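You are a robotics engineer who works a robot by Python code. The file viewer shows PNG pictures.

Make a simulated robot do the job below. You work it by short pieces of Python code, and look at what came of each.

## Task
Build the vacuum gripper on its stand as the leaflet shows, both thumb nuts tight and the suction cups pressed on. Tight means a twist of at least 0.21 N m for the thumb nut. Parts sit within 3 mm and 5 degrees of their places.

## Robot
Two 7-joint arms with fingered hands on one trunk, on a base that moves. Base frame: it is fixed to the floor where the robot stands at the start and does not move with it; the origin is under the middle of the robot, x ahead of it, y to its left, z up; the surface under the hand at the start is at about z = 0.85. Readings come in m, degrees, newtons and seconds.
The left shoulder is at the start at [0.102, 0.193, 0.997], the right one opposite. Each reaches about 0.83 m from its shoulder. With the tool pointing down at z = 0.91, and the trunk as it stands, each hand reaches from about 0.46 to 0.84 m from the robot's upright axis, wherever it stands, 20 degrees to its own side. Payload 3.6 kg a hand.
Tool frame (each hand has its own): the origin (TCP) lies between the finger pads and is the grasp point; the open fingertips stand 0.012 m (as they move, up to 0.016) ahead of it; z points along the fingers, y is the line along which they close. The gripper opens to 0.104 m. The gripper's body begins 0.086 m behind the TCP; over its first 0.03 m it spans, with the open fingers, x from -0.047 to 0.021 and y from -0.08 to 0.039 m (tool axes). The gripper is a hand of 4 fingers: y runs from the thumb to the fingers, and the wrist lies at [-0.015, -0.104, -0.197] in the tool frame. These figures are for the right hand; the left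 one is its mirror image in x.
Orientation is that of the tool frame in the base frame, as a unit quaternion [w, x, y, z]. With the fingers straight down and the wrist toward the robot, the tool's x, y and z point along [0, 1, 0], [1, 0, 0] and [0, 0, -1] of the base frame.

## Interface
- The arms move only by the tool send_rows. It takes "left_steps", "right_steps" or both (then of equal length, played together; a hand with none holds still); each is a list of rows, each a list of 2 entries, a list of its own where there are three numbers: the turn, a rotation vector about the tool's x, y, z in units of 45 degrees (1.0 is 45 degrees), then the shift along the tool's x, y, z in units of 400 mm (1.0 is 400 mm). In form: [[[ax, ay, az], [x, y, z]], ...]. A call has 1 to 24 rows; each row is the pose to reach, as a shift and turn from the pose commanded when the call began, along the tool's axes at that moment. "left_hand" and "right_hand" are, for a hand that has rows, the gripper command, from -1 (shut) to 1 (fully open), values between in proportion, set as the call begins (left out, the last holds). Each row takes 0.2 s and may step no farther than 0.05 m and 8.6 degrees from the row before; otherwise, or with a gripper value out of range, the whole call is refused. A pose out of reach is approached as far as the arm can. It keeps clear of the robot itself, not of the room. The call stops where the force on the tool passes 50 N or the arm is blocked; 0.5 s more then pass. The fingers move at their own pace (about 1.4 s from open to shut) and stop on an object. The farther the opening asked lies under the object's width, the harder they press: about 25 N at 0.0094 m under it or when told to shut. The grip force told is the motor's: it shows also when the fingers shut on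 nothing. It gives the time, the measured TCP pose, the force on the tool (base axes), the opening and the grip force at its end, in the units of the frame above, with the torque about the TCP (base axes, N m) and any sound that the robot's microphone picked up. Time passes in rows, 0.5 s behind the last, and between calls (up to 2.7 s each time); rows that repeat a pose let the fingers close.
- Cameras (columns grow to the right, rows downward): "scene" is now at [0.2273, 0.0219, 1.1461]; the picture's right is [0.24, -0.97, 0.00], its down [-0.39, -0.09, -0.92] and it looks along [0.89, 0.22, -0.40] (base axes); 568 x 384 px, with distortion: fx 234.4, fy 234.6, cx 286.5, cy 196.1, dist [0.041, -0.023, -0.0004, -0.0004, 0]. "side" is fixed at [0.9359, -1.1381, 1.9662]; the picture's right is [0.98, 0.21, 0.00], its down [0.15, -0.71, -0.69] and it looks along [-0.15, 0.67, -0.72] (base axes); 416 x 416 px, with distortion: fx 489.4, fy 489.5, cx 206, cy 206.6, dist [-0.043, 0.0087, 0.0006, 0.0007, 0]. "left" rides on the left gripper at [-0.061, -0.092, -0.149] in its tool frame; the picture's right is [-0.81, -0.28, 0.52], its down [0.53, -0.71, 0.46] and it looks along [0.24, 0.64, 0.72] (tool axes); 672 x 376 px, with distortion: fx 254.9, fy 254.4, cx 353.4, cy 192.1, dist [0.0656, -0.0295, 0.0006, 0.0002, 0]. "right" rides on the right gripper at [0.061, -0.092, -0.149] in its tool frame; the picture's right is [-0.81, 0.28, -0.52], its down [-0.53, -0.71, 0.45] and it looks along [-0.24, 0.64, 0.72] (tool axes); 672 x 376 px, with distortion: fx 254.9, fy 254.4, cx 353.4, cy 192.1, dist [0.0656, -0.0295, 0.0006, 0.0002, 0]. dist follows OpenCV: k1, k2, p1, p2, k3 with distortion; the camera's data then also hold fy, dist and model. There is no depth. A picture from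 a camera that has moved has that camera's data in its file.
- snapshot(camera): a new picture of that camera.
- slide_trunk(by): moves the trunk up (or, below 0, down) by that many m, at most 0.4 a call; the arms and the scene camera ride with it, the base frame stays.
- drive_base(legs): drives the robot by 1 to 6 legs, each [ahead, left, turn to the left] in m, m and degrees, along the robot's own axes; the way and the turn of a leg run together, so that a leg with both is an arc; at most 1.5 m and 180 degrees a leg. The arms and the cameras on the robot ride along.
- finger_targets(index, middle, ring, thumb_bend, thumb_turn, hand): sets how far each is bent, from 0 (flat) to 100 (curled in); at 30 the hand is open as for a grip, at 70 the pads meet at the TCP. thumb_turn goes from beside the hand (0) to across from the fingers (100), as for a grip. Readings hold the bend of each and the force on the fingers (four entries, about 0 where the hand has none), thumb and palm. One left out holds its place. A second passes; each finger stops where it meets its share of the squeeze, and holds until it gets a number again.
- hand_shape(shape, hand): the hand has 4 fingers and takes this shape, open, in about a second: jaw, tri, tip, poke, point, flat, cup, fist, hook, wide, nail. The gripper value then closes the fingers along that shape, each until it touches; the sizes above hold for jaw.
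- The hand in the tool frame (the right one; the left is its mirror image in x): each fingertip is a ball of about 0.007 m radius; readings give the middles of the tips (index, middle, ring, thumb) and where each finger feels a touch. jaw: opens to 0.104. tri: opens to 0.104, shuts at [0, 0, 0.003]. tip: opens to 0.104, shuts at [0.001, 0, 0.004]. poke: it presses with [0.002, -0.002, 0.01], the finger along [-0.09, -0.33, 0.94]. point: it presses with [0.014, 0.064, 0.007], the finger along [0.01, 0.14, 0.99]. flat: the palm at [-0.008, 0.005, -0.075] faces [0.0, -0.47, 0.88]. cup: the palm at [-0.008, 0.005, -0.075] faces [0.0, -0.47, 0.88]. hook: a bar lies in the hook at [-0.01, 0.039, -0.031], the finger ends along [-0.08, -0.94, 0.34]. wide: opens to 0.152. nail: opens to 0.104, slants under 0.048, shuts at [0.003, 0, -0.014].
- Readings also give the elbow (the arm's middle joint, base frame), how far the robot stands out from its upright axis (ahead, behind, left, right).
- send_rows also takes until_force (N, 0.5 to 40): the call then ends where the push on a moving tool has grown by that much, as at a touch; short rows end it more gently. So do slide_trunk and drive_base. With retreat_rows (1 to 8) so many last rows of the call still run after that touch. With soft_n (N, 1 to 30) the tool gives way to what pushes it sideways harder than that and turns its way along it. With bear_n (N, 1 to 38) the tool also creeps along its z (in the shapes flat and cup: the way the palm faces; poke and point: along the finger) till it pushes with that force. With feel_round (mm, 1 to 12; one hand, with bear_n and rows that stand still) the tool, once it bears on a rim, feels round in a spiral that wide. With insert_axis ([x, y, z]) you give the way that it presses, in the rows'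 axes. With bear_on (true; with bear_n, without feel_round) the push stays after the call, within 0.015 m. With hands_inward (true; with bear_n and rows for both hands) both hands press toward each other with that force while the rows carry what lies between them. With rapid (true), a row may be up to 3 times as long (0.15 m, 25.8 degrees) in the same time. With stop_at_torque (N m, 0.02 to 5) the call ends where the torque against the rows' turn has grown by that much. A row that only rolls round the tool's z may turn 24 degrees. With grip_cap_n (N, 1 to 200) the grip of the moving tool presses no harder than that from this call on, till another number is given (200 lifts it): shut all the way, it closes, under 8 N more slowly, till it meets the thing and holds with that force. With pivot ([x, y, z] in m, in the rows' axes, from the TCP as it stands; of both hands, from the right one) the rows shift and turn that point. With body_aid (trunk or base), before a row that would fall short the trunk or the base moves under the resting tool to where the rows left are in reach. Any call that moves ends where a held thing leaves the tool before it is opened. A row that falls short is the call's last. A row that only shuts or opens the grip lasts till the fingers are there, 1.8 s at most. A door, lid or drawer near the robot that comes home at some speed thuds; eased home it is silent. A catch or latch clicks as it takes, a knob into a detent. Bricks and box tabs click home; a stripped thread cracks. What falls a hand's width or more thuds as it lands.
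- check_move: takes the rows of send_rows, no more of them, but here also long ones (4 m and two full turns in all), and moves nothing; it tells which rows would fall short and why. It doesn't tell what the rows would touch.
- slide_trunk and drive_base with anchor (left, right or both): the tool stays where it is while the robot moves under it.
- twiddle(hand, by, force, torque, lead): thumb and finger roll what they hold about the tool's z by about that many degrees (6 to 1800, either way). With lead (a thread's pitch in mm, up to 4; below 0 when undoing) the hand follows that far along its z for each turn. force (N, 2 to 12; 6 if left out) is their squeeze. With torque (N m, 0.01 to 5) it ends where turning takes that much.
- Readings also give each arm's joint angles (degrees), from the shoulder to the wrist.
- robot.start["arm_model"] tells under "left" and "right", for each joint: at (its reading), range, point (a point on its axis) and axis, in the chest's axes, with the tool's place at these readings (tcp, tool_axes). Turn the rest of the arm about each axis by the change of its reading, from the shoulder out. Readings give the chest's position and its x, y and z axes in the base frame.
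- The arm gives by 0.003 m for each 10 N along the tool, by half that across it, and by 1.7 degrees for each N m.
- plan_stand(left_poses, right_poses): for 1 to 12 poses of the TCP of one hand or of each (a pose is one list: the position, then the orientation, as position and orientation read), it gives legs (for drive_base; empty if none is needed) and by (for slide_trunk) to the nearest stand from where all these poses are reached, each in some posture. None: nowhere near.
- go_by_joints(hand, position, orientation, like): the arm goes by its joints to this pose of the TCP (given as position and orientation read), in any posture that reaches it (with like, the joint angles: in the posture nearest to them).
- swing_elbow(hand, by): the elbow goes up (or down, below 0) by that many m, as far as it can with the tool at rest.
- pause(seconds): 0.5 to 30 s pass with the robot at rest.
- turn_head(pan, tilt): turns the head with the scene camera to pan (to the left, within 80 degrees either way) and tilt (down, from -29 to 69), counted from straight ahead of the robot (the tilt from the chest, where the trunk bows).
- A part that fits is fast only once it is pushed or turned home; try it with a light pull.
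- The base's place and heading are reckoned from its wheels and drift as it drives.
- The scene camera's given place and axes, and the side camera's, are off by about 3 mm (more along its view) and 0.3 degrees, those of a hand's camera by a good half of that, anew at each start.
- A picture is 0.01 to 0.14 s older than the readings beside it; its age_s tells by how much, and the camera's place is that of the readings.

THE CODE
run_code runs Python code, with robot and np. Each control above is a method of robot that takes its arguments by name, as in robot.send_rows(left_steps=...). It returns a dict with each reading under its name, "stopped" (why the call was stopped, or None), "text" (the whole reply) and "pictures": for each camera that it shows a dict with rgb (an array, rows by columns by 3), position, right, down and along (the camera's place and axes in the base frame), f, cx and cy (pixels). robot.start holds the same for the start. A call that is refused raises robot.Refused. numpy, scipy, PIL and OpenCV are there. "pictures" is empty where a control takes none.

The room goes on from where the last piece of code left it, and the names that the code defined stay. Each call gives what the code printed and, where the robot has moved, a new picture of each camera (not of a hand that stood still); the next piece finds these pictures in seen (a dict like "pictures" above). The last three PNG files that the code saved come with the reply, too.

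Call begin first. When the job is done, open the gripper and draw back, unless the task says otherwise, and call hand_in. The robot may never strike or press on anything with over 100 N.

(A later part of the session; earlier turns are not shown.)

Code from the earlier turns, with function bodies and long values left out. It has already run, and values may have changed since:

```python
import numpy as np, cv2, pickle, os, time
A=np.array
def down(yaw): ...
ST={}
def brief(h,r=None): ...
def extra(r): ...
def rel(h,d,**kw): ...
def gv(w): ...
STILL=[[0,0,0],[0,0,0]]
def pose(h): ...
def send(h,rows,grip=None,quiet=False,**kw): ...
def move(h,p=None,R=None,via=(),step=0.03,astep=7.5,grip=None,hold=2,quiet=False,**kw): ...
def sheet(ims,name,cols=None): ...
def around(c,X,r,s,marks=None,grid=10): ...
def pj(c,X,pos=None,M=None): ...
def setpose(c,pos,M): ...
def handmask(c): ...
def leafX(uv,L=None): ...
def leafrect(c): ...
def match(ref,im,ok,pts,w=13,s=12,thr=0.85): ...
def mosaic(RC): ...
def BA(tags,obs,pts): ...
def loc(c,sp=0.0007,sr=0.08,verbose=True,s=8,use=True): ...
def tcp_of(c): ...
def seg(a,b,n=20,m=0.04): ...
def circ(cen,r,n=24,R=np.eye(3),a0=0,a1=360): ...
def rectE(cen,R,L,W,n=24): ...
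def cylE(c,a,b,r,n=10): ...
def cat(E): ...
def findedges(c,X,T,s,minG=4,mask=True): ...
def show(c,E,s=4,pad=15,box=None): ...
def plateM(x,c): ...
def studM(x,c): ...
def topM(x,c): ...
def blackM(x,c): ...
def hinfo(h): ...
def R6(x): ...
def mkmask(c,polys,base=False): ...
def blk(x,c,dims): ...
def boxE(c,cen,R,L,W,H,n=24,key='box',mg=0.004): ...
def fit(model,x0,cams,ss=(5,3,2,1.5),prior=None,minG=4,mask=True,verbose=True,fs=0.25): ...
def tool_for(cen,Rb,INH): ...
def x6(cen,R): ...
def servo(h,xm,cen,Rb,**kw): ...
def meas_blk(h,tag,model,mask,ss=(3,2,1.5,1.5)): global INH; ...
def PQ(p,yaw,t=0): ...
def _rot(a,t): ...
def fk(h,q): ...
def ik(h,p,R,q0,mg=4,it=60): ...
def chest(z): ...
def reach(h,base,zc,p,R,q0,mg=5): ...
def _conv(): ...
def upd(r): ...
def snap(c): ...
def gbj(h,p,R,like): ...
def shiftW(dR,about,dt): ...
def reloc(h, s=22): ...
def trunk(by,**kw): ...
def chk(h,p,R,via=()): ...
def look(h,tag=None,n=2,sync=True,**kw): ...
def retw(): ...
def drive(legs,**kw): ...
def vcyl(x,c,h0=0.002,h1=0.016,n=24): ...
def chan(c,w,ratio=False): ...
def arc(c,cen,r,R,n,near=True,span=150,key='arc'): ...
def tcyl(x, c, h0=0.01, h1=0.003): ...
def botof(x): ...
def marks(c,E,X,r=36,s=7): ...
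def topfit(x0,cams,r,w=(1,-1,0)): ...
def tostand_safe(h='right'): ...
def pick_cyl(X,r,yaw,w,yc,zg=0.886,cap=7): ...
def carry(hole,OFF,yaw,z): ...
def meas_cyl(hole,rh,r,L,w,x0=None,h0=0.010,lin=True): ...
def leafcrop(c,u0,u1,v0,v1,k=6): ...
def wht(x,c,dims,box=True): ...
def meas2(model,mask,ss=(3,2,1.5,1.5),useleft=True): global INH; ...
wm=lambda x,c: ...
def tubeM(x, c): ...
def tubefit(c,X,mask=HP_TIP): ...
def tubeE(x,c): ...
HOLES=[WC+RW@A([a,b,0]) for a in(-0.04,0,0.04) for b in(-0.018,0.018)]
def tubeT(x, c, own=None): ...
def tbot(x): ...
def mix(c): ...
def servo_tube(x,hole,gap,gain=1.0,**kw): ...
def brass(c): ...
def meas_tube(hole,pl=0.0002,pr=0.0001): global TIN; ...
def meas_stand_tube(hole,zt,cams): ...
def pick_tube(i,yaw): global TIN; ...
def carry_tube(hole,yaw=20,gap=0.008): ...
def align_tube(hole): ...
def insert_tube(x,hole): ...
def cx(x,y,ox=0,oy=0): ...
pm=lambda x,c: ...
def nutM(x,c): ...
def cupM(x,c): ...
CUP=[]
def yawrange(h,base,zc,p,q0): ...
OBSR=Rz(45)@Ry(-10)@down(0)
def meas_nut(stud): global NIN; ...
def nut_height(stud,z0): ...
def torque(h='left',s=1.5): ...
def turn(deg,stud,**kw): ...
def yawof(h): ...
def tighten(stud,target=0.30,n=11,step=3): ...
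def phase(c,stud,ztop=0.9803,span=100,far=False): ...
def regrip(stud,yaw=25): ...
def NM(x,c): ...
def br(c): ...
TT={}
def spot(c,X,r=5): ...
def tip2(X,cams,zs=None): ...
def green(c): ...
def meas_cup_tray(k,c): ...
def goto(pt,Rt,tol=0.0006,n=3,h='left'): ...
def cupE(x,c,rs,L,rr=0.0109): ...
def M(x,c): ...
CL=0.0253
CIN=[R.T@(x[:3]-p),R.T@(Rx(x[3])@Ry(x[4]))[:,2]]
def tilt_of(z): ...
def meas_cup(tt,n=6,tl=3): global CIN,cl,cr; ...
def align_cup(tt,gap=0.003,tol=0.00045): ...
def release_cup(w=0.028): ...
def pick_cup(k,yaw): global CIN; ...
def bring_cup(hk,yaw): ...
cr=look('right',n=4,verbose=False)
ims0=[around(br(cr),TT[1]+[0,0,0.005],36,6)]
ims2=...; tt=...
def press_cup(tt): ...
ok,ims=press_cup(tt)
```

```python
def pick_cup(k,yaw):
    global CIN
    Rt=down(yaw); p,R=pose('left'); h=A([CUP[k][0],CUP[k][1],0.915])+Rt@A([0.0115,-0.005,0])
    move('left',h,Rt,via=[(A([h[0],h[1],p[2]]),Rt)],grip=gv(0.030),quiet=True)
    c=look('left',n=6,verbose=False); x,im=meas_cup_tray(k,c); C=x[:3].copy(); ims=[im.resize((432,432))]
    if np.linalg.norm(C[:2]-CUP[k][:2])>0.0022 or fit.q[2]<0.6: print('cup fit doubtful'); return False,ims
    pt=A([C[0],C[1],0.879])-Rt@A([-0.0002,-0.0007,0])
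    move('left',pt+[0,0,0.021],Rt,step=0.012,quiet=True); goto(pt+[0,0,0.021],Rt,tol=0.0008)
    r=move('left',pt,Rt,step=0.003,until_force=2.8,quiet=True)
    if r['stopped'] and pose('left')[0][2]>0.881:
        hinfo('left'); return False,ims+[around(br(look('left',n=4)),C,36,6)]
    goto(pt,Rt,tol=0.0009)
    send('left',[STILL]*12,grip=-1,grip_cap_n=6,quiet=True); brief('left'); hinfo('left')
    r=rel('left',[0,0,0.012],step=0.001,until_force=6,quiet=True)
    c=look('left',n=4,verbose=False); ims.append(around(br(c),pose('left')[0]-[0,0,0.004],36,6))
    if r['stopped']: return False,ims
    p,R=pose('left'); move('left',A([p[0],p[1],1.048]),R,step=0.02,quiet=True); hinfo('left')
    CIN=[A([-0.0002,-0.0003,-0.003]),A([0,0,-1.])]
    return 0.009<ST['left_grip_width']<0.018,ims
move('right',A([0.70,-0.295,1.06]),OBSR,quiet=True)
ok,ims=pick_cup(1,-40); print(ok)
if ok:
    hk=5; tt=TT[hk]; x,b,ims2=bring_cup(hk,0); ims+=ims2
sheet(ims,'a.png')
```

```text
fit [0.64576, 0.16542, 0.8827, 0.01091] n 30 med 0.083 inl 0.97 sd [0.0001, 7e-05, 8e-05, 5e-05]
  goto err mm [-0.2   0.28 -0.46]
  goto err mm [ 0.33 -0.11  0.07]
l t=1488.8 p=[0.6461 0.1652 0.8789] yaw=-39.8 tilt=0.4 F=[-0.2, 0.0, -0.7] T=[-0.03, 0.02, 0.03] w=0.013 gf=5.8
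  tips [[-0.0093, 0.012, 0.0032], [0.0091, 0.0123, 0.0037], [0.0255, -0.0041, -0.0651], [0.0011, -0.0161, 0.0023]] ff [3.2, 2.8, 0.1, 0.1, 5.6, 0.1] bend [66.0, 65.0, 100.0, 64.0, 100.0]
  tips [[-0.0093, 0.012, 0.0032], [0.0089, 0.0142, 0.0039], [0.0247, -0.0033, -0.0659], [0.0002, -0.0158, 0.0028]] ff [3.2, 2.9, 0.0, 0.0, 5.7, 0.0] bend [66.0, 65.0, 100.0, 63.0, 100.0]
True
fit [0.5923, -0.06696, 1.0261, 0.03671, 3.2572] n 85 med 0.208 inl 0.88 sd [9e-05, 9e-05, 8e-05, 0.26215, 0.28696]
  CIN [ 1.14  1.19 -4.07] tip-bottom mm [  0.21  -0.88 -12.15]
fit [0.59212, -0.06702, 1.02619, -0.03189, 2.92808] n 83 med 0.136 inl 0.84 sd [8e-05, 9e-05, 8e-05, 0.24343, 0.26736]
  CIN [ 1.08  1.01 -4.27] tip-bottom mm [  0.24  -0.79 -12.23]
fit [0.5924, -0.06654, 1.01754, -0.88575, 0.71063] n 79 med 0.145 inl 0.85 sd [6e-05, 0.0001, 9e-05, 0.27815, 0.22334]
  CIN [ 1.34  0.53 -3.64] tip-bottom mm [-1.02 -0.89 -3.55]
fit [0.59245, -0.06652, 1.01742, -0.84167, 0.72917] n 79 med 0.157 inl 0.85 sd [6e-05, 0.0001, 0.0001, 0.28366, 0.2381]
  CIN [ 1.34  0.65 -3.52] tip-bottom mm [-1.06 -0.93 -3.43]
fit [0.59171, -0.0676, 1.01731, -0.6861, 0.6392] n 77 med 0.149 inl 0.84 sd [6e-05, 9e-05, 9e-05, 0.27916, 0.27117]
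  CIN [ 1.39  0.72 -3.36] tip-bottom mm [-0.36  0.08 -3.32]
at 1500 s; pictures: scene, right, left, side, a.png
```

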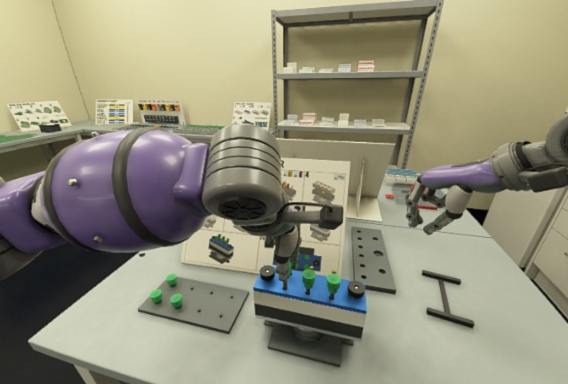

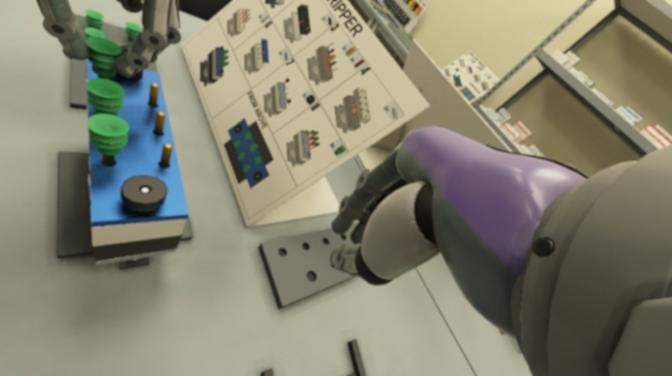

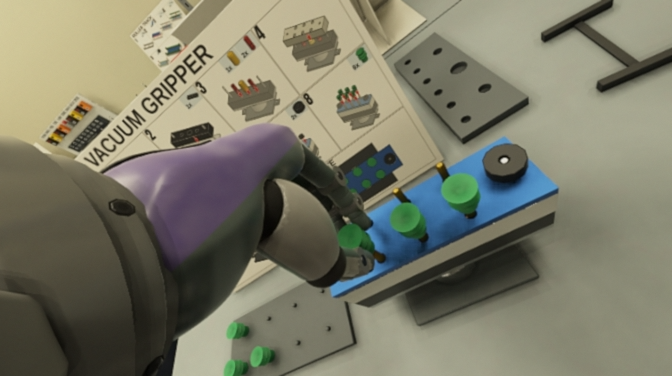

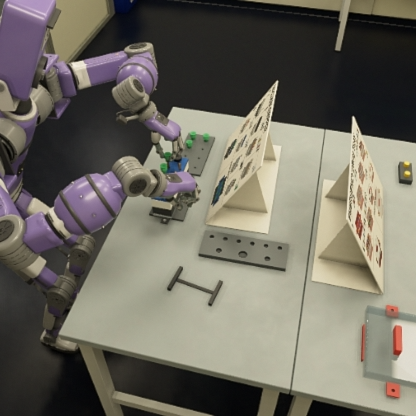

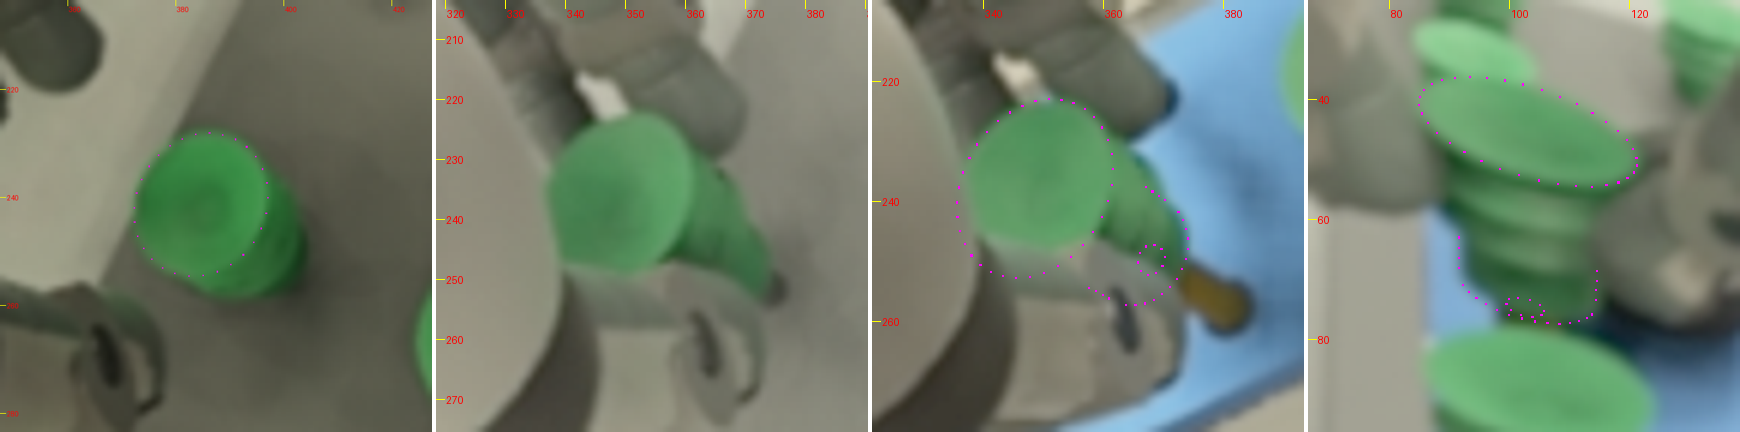

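```python
ok,ims=press_cup(tt); print(ok)
if ok:
    release_cup()
    move('left',A([0.60,-0.02,1.048]),down(10),quiet=True)
    cl=look('left',n=8); cr=look('right',n=8)
    for k in (0,2,4):
        x,res=tip2(A([*HOLES[k][:2],0.9888]),[cl,cr],zs=(0.9888,0.0004)); print(k,x.round(5),(1000*(x-TT[k])).round(2),res.round(2)); TT[k]=x
        ims+=[marks(c,[circ(x,0.002,12)],x,24,9) for c in (cl,cr)]
sheet(ims,'a.png',4)
```

```text
l t=1505.6 p=[ 0.5911 -0.0686  1.0037] yaw=0.2 tilt=0.2 F=[0.4, -0.4, 1.2] T=[0.0, 0.0, 0.0] w=0.0127 gf=5.9 STOP:stopped in row 24 (left hand): the force on the tool changed by as much as was asked; the commanded pose now lies on the row's line, as far along as the tool got
   >> left joints allow a turn about the tool's z of: [230.0, -130.0] | heard: snap | stopped in row 24 (left hand): the force on the tool changed by as much as was asked; the commanded pose now lies on the row's line, as far along as the tool got
fit [0.59155, -0.06805, 1.00698, 1.06058, 1.047] n 64 med 0.103 inl 0.97 sd [6e-05, 0.0001, 9e-05, 0.33989, 0.27619]
  CIN [ 1.38  0.78 -3.93] tip-bottom mm [-0.02 -0.24  7.01]
heard ['snap']
fit [0.59158, -0.06868, 1.00686, 1.62685, 1.47842] n 68 med 0.154 inl 0.96 sd [7e-05, 0.00011, 0.0001, 0.41942, 0.29635]
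  CIN [ 0.99  1.05 -5.14] tip-bottom mm [0.14 0.14 7.12]
pressed F [ 0.1 -0.1  5.8] top 1.0069 heard ['snap']
fit [0.59211, -0.06899, 1.00745, 1.56128, 2.58888] n 75 med 0.166 inl 0.95 sd [6e-05, 0.00011, 0.0001, 0.30641, 0.26743]
  CIN [ 0.57  1.5  -4.06] tip-bottom mm [0.11 0.48 6.51]
pulled F [ 0.3  0.1 -2.2] top 1.0074 heard ['snap']
rest F [ 0.3 -0.2 -0.4]
True
loc left 72 dp [0.05 0.21 0.85] dr [-0.07 -0.01  0.05] res 0.025 sd [0.18 0.22 0.22]
loc right 94 dp [-0.49 -0.25 -0.41] dr [ 0.05 -0.15  0.04] res 0.066 sd [0.19 0.1  0.19]
0 [ 0.6245 -0.1487  0.989 ] [-0.09 -0.09  0.2 ] [-0.06  0.02 -0.02  0.12  0.15]
2 [ 0.6258 -0.1093  0.9888] [-0.06 -0.22  0.14] [-0.02 -0.02 -0.03  0.03  0.02]
4 [ 0.6272 -0.0695  0.9888] [-0.45 -0.73  1.43] [ 0.01  0.01  0.01 -0.01  0.  ]
at 1541 s; pictures: scene, left, side, a.png
```

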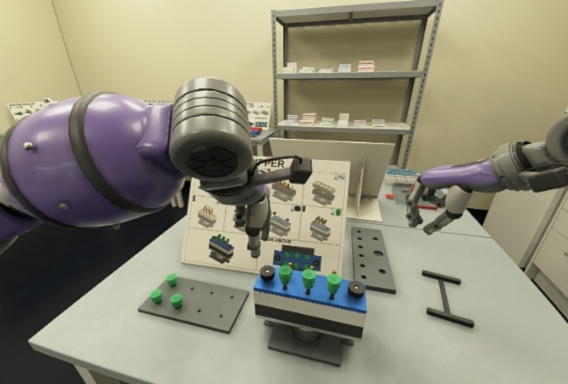

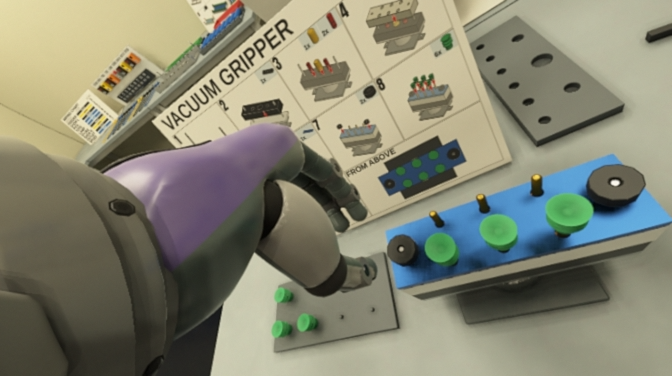

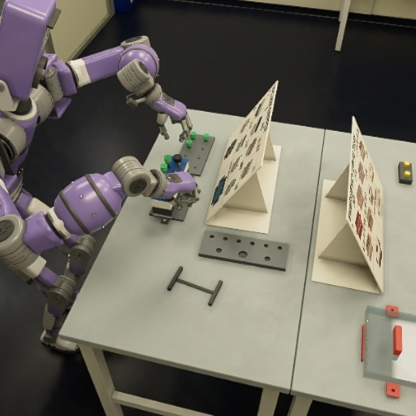

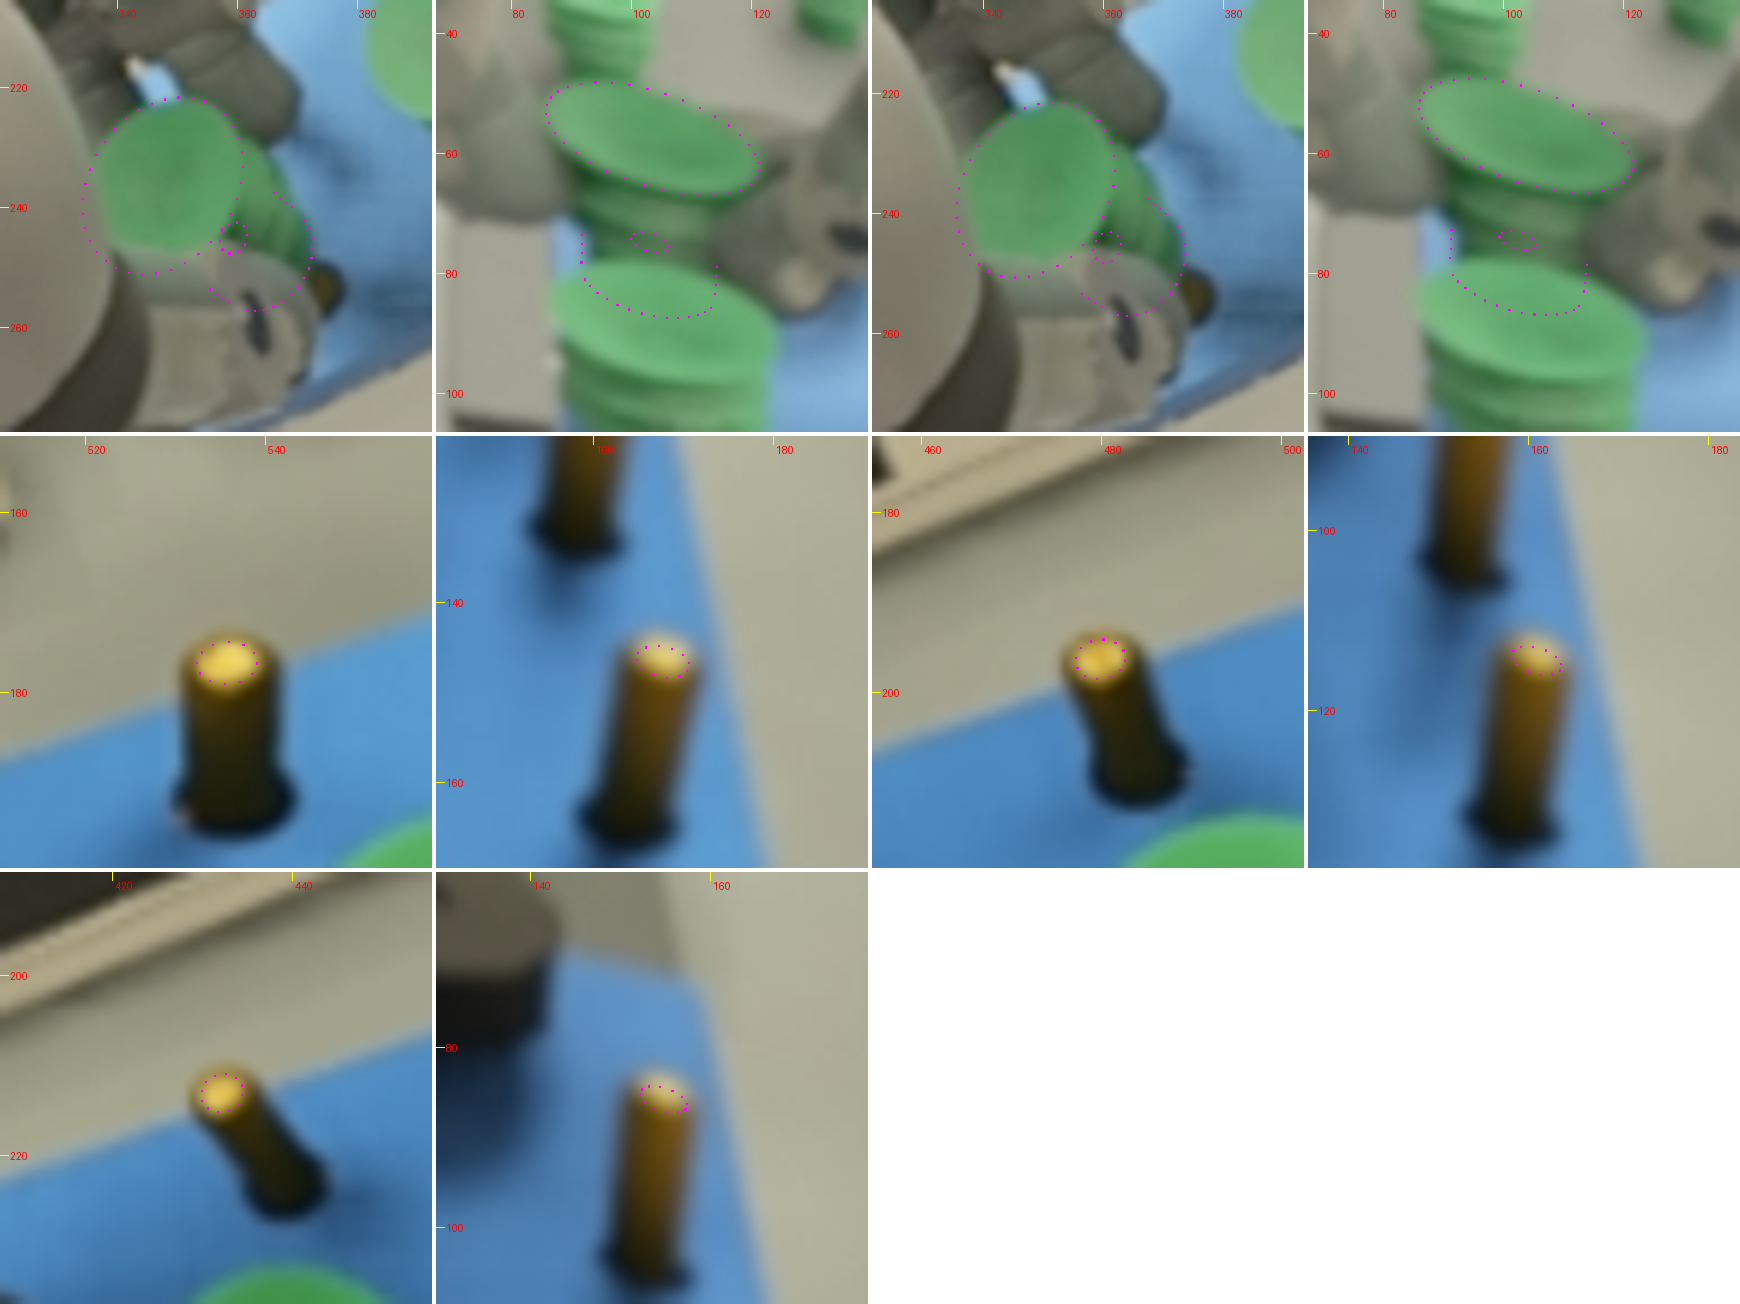

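```python
move('right',A([0.70,-0.39,1.05]),OBSR,quiet=True)
for k in (0,2,4): chk('left',TT[k]+[0,0,0.015],down(43),via=[(TT[k]+[0,0,0.06],down(43))])
ok,ims=pick_cup(5,-10); print(ok)
if ok:
    hk=0; tt=TT[hk]; x,b,ims2=bring_cup(hk,43); ims+=ims2
sheet(ims,'a.png')
```

```text
every row is in reach
every row is in reach
every row is in reach
fit [0.59797, 0.16693, 0.8827, 0.0109] n 32 med 0.086 inl 0.94 sd [0.0001, 7e-05, 8e-05, 5e-05]
  goto err mm [ 0.08 -0.32 -0.06]
  goto err mm [-0.31  0.04 -0.57]
l t=1552.8 p=[0.599  0.167  0.8796] yaw=-10.3 tilt=0.3 F=[-0.1, -0.2, 0.3] T=[0.0, 0.02, -0.02] w=0.0143 gf=6.1
  tips [[-0.0093, 0.013, 0.0043], [0.0092, 0.0128, 0.0038], [0.0245, -0.0041, -0.0667], [-0.0011, -0.0159, 0.0037]] ff [2.4, 2.6, 0.1, 0.0, 4.8, 0.0] bend [65.0, 65.0, 100.0, 63.0, 100.0]
  tips [[-0.0093, 0.013, 0.0043], [0.0097, 0.0118, 0.0027], [0.0245, -0.0041, -0.0667], [-0.0011, -0.0159, 0.0037]] ff [2.4, 2.3, 0.1, 0.0, 4.7, 0.1] bend [65.0, 66.0, 100.0, 63.0, 100.0]
True
fit [0.62605, -0.14914, 1.02712, 2.25594, 1.78725] n 70 med 0.206 inl 0.71 sd [8e-05, 0.0002, 0.00018, 0.39146, 0.36413]
  CIN [-1.14  0.44 -3.3 ] tip-bottom mm [ -0.8   -0.6  -12.86]
fit [0.62611, -0.14916, 1.02712, 2.44572, 1.79267] n 70 med 0.208 inl 0.77 sd [9e-05, 0.00022, 0.00018, 0.41969, 0.38161]
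  CIN [-1.19  0.46 -3.29] tip-bottom mm [ -0.85  -0.66 -12.86]
fit [0.62534, -0.1501, 1.01829, 1.50248, 2.62033] n 71 med 0.205 inl 0.76 sd [0.0001, 0.00023, 0.00018, 0.45401, 0.4434]
  CIN [-0.89  0.48 -3.58] tip-bottom mm [ 0.28  0.69 -4.03]
fit [0.6256, -0.14919, 1.0181, 0.66926, 2.27315] n 72 med 0.191 inl 0.79 sd [9e-05, 0.0002, 0.00017, 0.34886, 0.42929]
  CIN [-0.67  0.69 -3.53] tip-bottom mm [-0.14  0.15 -3.83]
at 1564 s; pictures: scene, right, left, side, a.png
```

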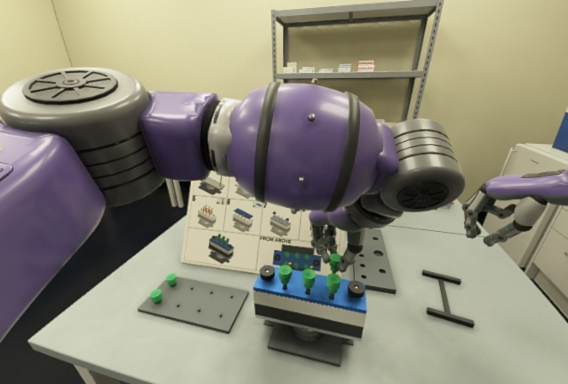

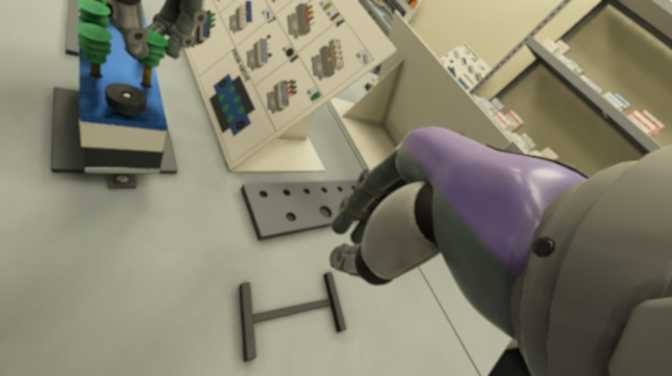

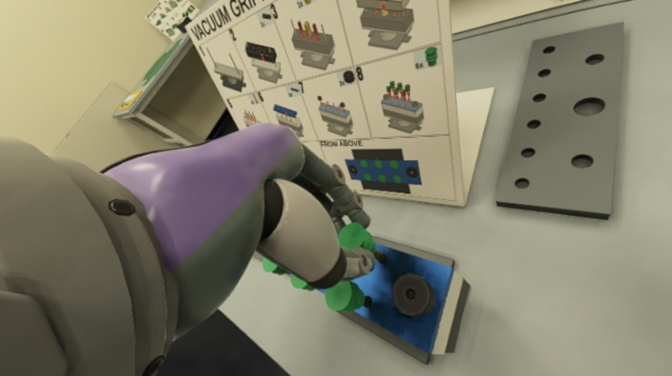

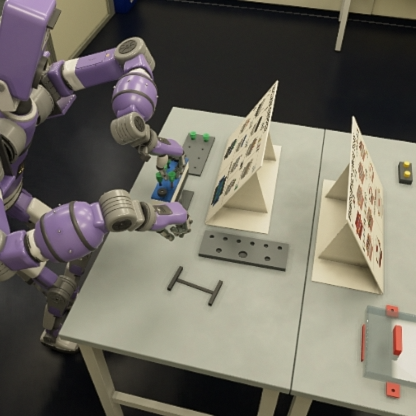

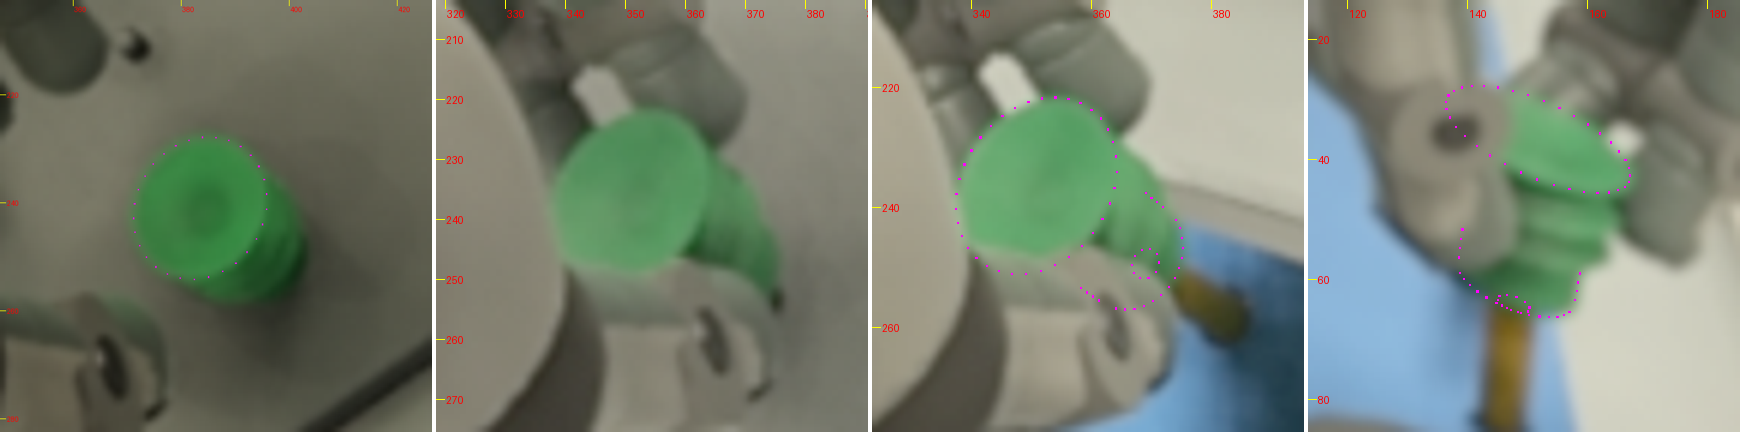

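```python
ok,ims=press_cup(tt); print(ok); hinfo('left')
if ok:
    send('left',[STILL]*6,grip=gv(0.023),grip_cap_n=200); hinfo('left')
    c=look('left',n=4,verbose=False); ims.append(around(br(c),tt+[0,0,0.01],72,3))
    print(torque(s=0.5))
sheet(ims,'a.png',3)
```

```text
l t=1569.2 p=[ 0.6253 -0.1489  1.0034] yaw=43.2 tilt=0.1 F=[-0.3, -0.1, 2.4] T=[0.0, -0.03, 0.01] w=0.0139 gf=5.6 STOP:stopped in row 24 (left hand): the force on the tool changed by as much as was asked; the commanded pose now lies on the row's line, as far along as the tool got
   >> left joints allow a turn about the tool's z of: [210.0, -90.0] | heard: snap | stopped in row 24 (left hand): the force on the tool changed by as much as was asked; the commanded pose now lies on the row's line, as far along as the tool got
fit [0.62547, -0.14903, 1.00755, 0.66164, 1.27069] n 74 med 0.183 inl 0.86 sd [0.0001, 0.0002, 0.00018, 0.33226, 0.4012]
  CIN [-1.1   0.38 -3.95] tip-bottom mm [-0.44 -0.    6.73]
heard ['snap']
fit [0.62591, -0.14869, 1.00758, 0.20849, 2.33061] n 72 med 0.197 inl 0.83 sd [8e-05, 0.00017, 0.00017, 0.31186, 0.33838]
  CIN [-0.91  0.86 -4.84] tip-bottom mm [-0.42 -0.14  6.69]
pressed F [-0.6 -0.3  5.9] top 1.0076 heard ['snap']
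fit [0.62572, -0.14859, 1.00793, -0.29536, 2.1887] n 71 med 0.188 inl 0.8 sd [9e-05, 0.00018, 0.00017, 0.33577, 0.43058]
  CIN [-0.87  1.1  -3.83] tip-bottom mm [-0.29 -0.02  6.35]
pulled F [-0.  -0.  -1.3] top 1.0079 heard ['snap']
rest F [ 0.  -0.1  2. ]
True
  tips [[-0.0082, 0.0133, 0.0042], [0.0084, 0.0128, 0.003], [0.0245, -0.0041, -0.0667], [0.0006, -0.0145, 0.0032]] ff [4.8, 5.2, 0.1, 0.1, 8.8, 0.1] bend [65.0, 67.0, 100.0, 64.0, 100.0]
l t=1600.8 p=[ 0.6243 -0.1486  1.0027] yaw=43.2 tilt=0.1 F=[0.8, 0.5, 0.1] T=[-0.03, 0.03, 0.01] w=0.0235 gf=0.1
   >> left joints allow a turn about the tool's z of: [210.0, -90.0]
  tips [[-0.0094, 0.0189, 0.0041], [0.0092, 0.0187, 0.0046], [0.0253, -0.0069, -0.0562], [0.0, -0.0201, 0.0029]] ff [0.0, 0.0, 0.0, 0.0, 0.0, 0.1] bend [61.0, 61.0, 95.0, 60.0, 100.0]
[ 0.0133 -0.      0.01   -0.1167 -0.0167  0.0333]
at 1604 s; pictures: scene, left, side, a.png
```

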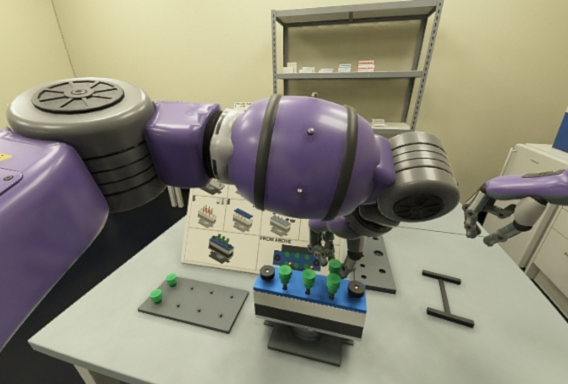

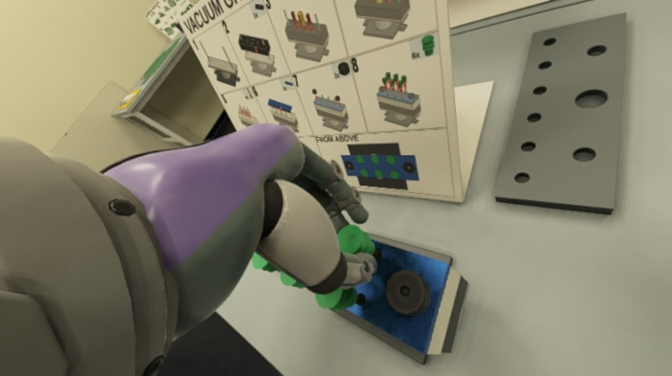

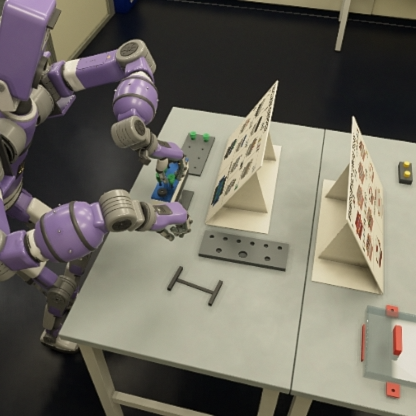

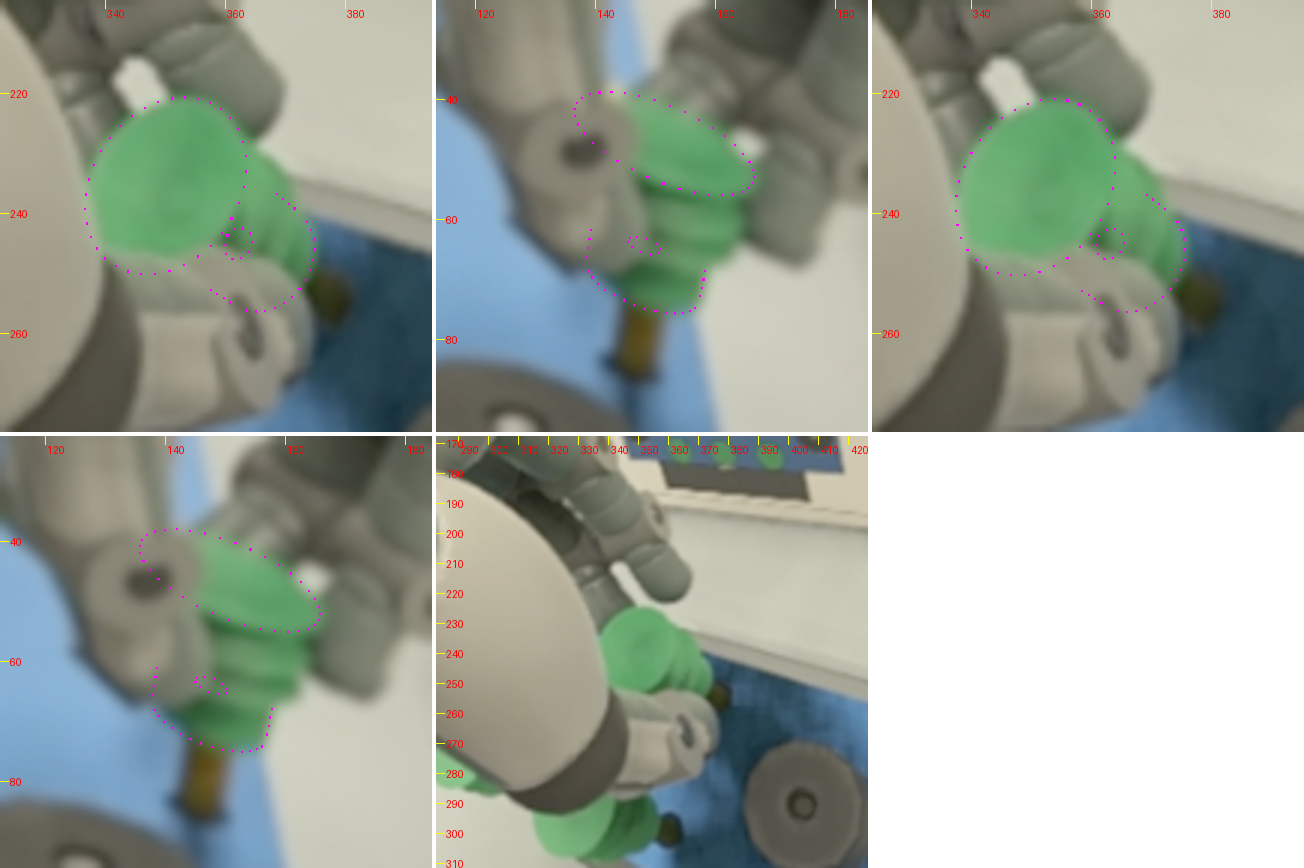

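```python
def release_cup(w=0.024,opened=False):
    if not opened: send('left',[STILL]*6,grip=gv(w),grip_cap_n=200,quiet=True)
    p,R=pose('left'); r=move('left',A([p[0],p[1],1.022]),R,step=0.002,quiet=True,until_force=3)
    if r['stopped']: print('touch on lifting'); hinfo('left'); return False
    move('left',A([p[0],p[1],1.048]),R,step=0.012,quiet=True); return True
ims=[]
if release_cup(opened=True):
    ok,ims=pick_cup(0,-40); print(ok)
    if ok:
        move('right',A([0.70,-0.35,1.05]),OBSR,quiet=True)
        hk=2; tt=TT[hk]; x,b,ims2=bring_cup(hk,45); ims+=ims2
    sheet(ims,'a.png')
```

```text
fit [0.64806, 0.215, 0.8827, 0.01091] n 30 med 0.082 inl 0.97 sd [9e-05, 7e-05, 8e-05, 5e-05]
  goto err mm [ 0.3   0.47 -0.45]
  goto err mm [-0.35 -0.55 -0.05]
l t=1618.7 p=[0.6491 0.2152 0.879 ] yaw=-39.9 tilt=0.2 F=[0.3, -0.3, -0.8] T=[-0.02, 0.05, 0.01] w=0.0137 gf=6.3
  tips [[-0.0097, 0.012, 0.0039], [0.0086, 0.0118, 0.0038], [0.0251, -0.0048, -0.0648], [0.0, -0.0179, 0.0031]] ff [3.1, 2.4, 0.0, 0.0, 5.0, 0.1] bend [66.0, 66.0, 100.0, 63.0, 100.0]
  tips [[-0.0107, 0.0114, 0.0036], [0.0083, 0.0123, 0.0036], [0.0245, -0.0047, -0.0659], [0.0002, -0.0158, 0.003]] ff [2.5, 2.2, 0.1, 0.0, 5.1, 0.0] bend [65.0, 66.0, 100.0, 63.0, 100.0]
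True
fit [0.62613, -0.10817, 1.02674, -0.35252, 1.21099] n 67 med 0.197 inl 0.81 sd [0.0001, 0.0002, 0.00017, 0.36466, 0.37196]
  CIN [ 0.08  0.54 -3.62] tip-bottom mm [  0.25  -0.93 -12.62]
fit [0.62609, -0.10826, 1.02685, -0.47817, 1.38504] n 67 med 0.184 inl 0.72 sd [0.0001, 0.00022, 0.00017, 0.38991, 0.35416]
  CIN [ 0.03  0.46 -3.73] tip-bottom mm [  0.36  -0.79 -12.73]
fit [0.62618, -0.10914, 1.01742, -0.93848, 1.92355] n 59 med 0.156 inl 0.85 sd [9e-05, 0.00019, 0.00018, 0.3492, 0.38567]
  CIN [ 0.15  0.49 -3.74] tip-bottom mm [ 0.51  0.29 -3.31]
fit [0.62563, -0.10838, 1.01718, -0.00393, 0.11216] n 63 med 0.144 inl 0.89 sd [8e-05, 0.00018, 0.00018, 0.32157, 0.37943]
  CIN [ 0.27  0.12 -3.26] tip-bottom mm [ 0.26 -0.88 -3.06]
fit [0.6257, -0.10828, 1.01714, -0.00718, 0.07011] n 62 med 0.15 inl 0.85 sd [9e-05, 0.00018, 0.00018, 0.34122, 0.38588]
  CIN [ 0.3   0.15 -3.18] tip-bottom mm [ 0.18 -0.98 -3.01]
at 1632 s; pictures: scene, right, left, side, a.png
```

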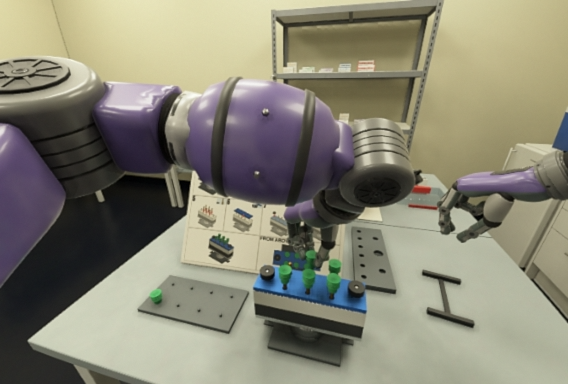

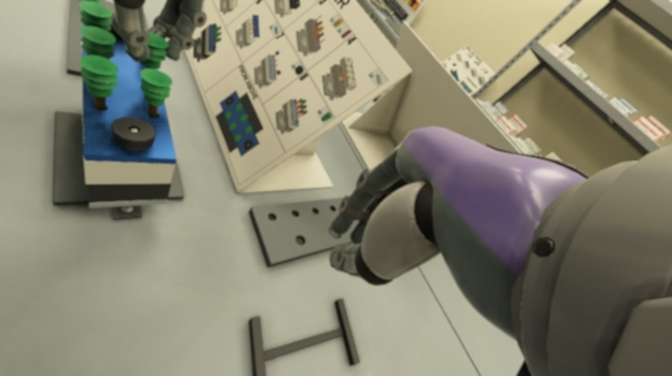

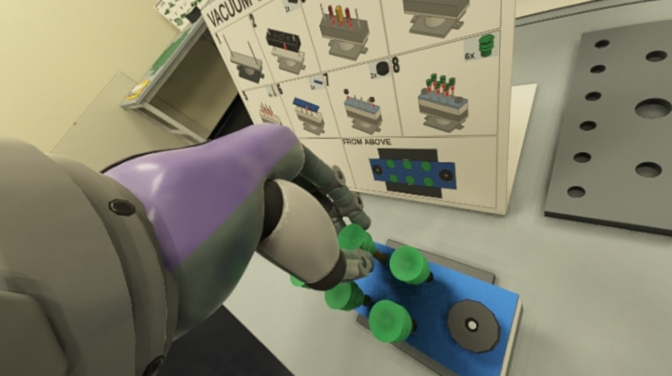

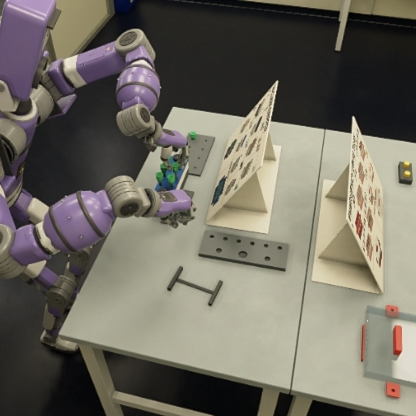

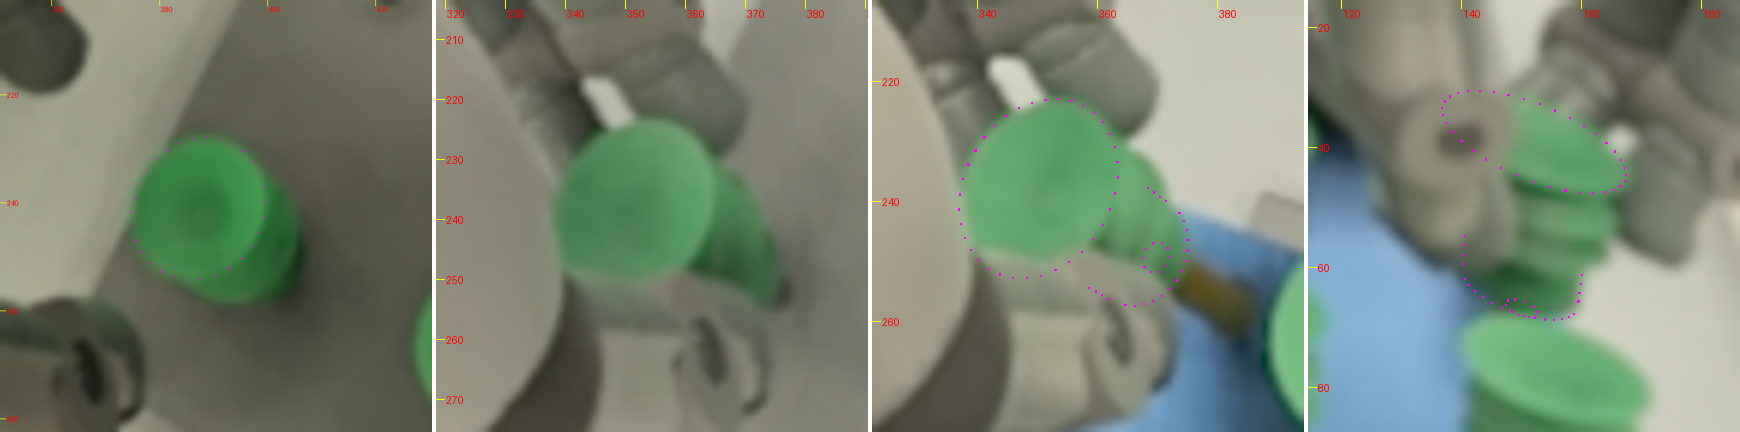

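```python
for i in range(4):
    e=tt-b; 
    if np.linalg.norm(e[:2])<0.0006: break
    rel('left',A([0.5*e[0],0.5*e[1],0]),quiet=True); x,b,ims=meas_cup(tt)
if np.linalg.norm((tt-b)[:2])<0.0007:
    ok,ims=press_cup(tt); print(ok); hinfo('left')
    if ok: print(release_cup(0.023))
sheet(ims,'a.png')
```

```text
fit [0.62594, -0.10914, 1.01711, 0.36355, 0.23254] n 62 med 0.211 inl 0.85 sd [0.0001, 0.00019, 0.00018, 0.35755, 0.47762]
  CIN [ 0.32  0.25 -3.1 ] tip-bottom mm [ 0.   -0.28 -2.98]
l t=1637.8 p=[ 0.6257 -0.1091  1.003 ] yaw=45.0 tilt=0.2 F=[-0.1, 0.2, 2.1] T=[0.03, -0.02, 0.0] w=0.0142 gf=5.9 STOP:stopped in row 24 (left hand): the force on the tool changed by as much as was asked; the commanded pose now lies on the row's line, as far along as the tool got
   >> left joints allow a turn about the tool's z of: [250.0, -90.0] | heard: snap | stopped in row 24 (left hand): the force on the tool changed by as much as was asked; the commanded pose now lies on the row's line, as far along as the tool got
fit [0.626, -0.10915, 1.00676, 1.21251, -1.41459] n 61 med 0.207 inl 0.87 sd [0.00011, 0.00026, 0.00021, 0.40631, 0.44241]
  CIN [ 0.31  0.22 -3.12] tip-bottom mm [-0.78 -0.65  7.35]
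heard ['snap']
fit [0.62646, -0.11002, 1.00679, 1.70449, -0.15125] n 61 med 0.217 inl 0.85 sd [0.0001, 0.00022, 0.0002, 0.37755, 0.44309]
  CIN [-0.38  0.15 -4.03] tip-bottom mm [-0.69  0.01  7.33]
pressed F [0.4 1.  5.4] top 1.0068 heard ['snap']
fit [0.62591, -0.10998, 1.00714, 1.93752, -1.55888] n 59 med 0.206 inl 0.83 sd [0.00011, 0.00025, 0.00021, 0.40478, 0.38128]
  CIN [ 0.1  -0.46 -3.3 ] tip-bottom mm [-0.76 -0.14  6.96]
pulled F [-0.1  0.4 -1.6] top 1.0071 heard ['snap']
rest F [-0.2  0.   1.7]
True
  tips [[-0.0096, 0.0109, 0.0042], [0.0091, 0.0116, 0.004], [0.0245, -0.0047, -0.0659], [-0.0004, -0.0154, 0.0019]] ff [6.8, 4.5, 0.1, 0.1, 9.7, 0.0] bend [67.0, 66.0, 100.0, 62.0, 100.0]
True
at 1669 s; pictures: scene, left, side, a.png
```

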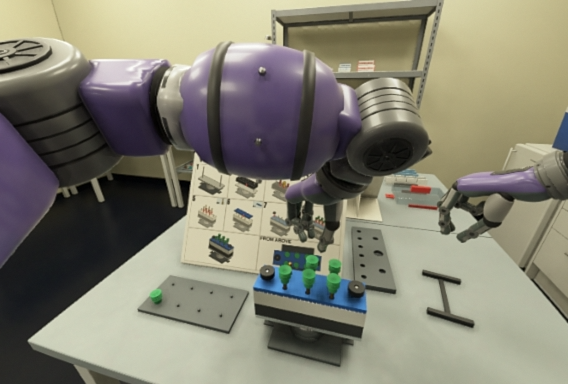

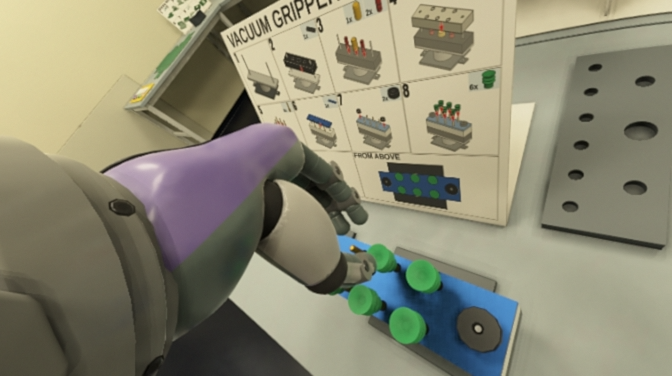

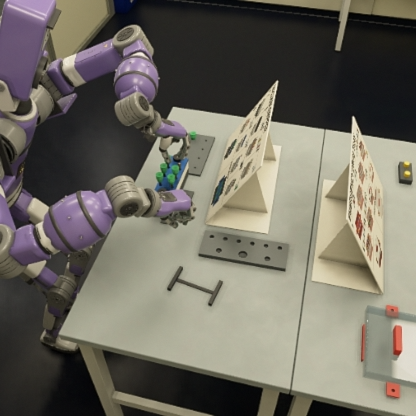

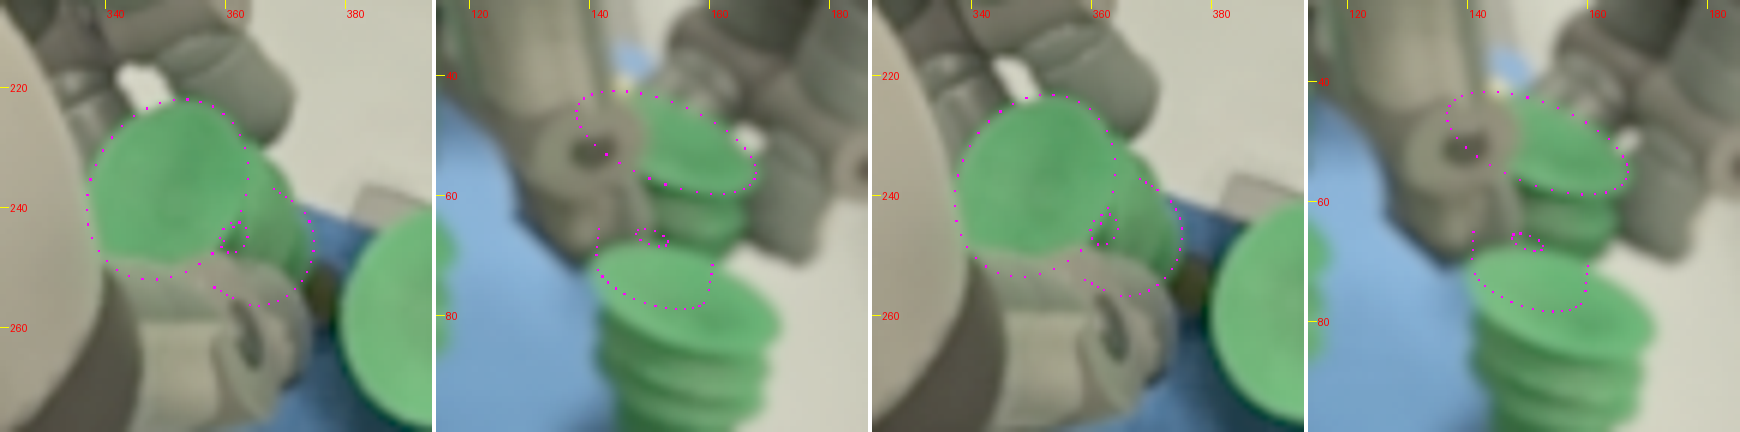

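```python
ok,ims=pick_cup(4,-10); print(ok)
if ok:
    move('right',A([0.70,-0.31,1.055]),OBSR,quiet=True)
    hk=4; tt=TT[hk]; x,b,ims2=bring_cup(hk,45)
    for i in range(4):
        e=tt-b
        if np.linalg.norm(e[:2])<0.0006: break
        rel('left',A([0.5*e[0],0.5*e[1],0]),quiet=True); x,b,ims2=meas_cup(tt)
    ims+=ims2
sheet(ims,'a.png')
```

```text
fit [0.60004, 0.21682, 0.8827, 0.0109] n 31 med 0.055 inl 0.97 sd [9e-05, 7e-05, 8e-05, 5e-05]
  goto err mm [ 0.28  0.31 -0.34]
  goto err mm [-0.26  0.57  0.52]
l t=1680.3 p=[0.601  0.2163 0.8785] yaw=-9.8 tilt=0.3 F=[0.3, -0.1, -0.8] T=[0.0, 0.01, 0.02] w=0.0131 gf=6.0
  tips [[-0.0087, 0.0126, 0.0041], [0.0075, 0.0141, 0.004], [0.0245, -0.0045, -0.0664], [0.0004, -0.0159, 0.0036]] ff [3.2, 3.0, 0.0, 0.0, 6.1, 0.0] bend [66.0, 65.0, 100.0, 65.0, 100.0]
  tips [[-0.009, 0.0116, 0.0038], [0.0075, 0.0141, 0.004], [0.0245, -0.0045, -0.0664], [-0.001, -0.0161, 0.0032]] ff [3.5, 3.0, 0.0, 0.0, 6.1, 0.0] bend [65.0, 65.0, 100.0, 63.0, 100.0]
True
fit [0.62763, -0.06839, 1.02893, -0.0041, 3.90781] n 64 med 0.232 inl 0.78 sd [8e-05, 0.00023, 0.0002, 0.54392, 0.37589]
  CIN [ 0.15  0.67 -5.06] tip-bottom mm [  1.3   -1.13 -14.88]
fit [0.62764, -0.06849, 1.02899, 0.35872, 4.06597] n 63 med 0.179 inl 0.76 sd [8e-05, 0.00021, 0.0002, 0.45385, 0.37669]
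  CIN [ 0.08  0.6  -5.1 ] tip-bottom mm [  1.36  -1.18 -14.95]
fit [0.6288, -0.06918, 1.01763, 0.00918, 3.44143] n 62 med 0.169 inl 0.9 sd [9e-05, 0.00023, 0.00021, 0.45085, 0.42743]
  CIN [ 0.29  0.85 -4.76] tip-bottom mm [-0.08 -0.35 -3.57]
at 1692 s; pictures: scene, right, left, side, a.png
```

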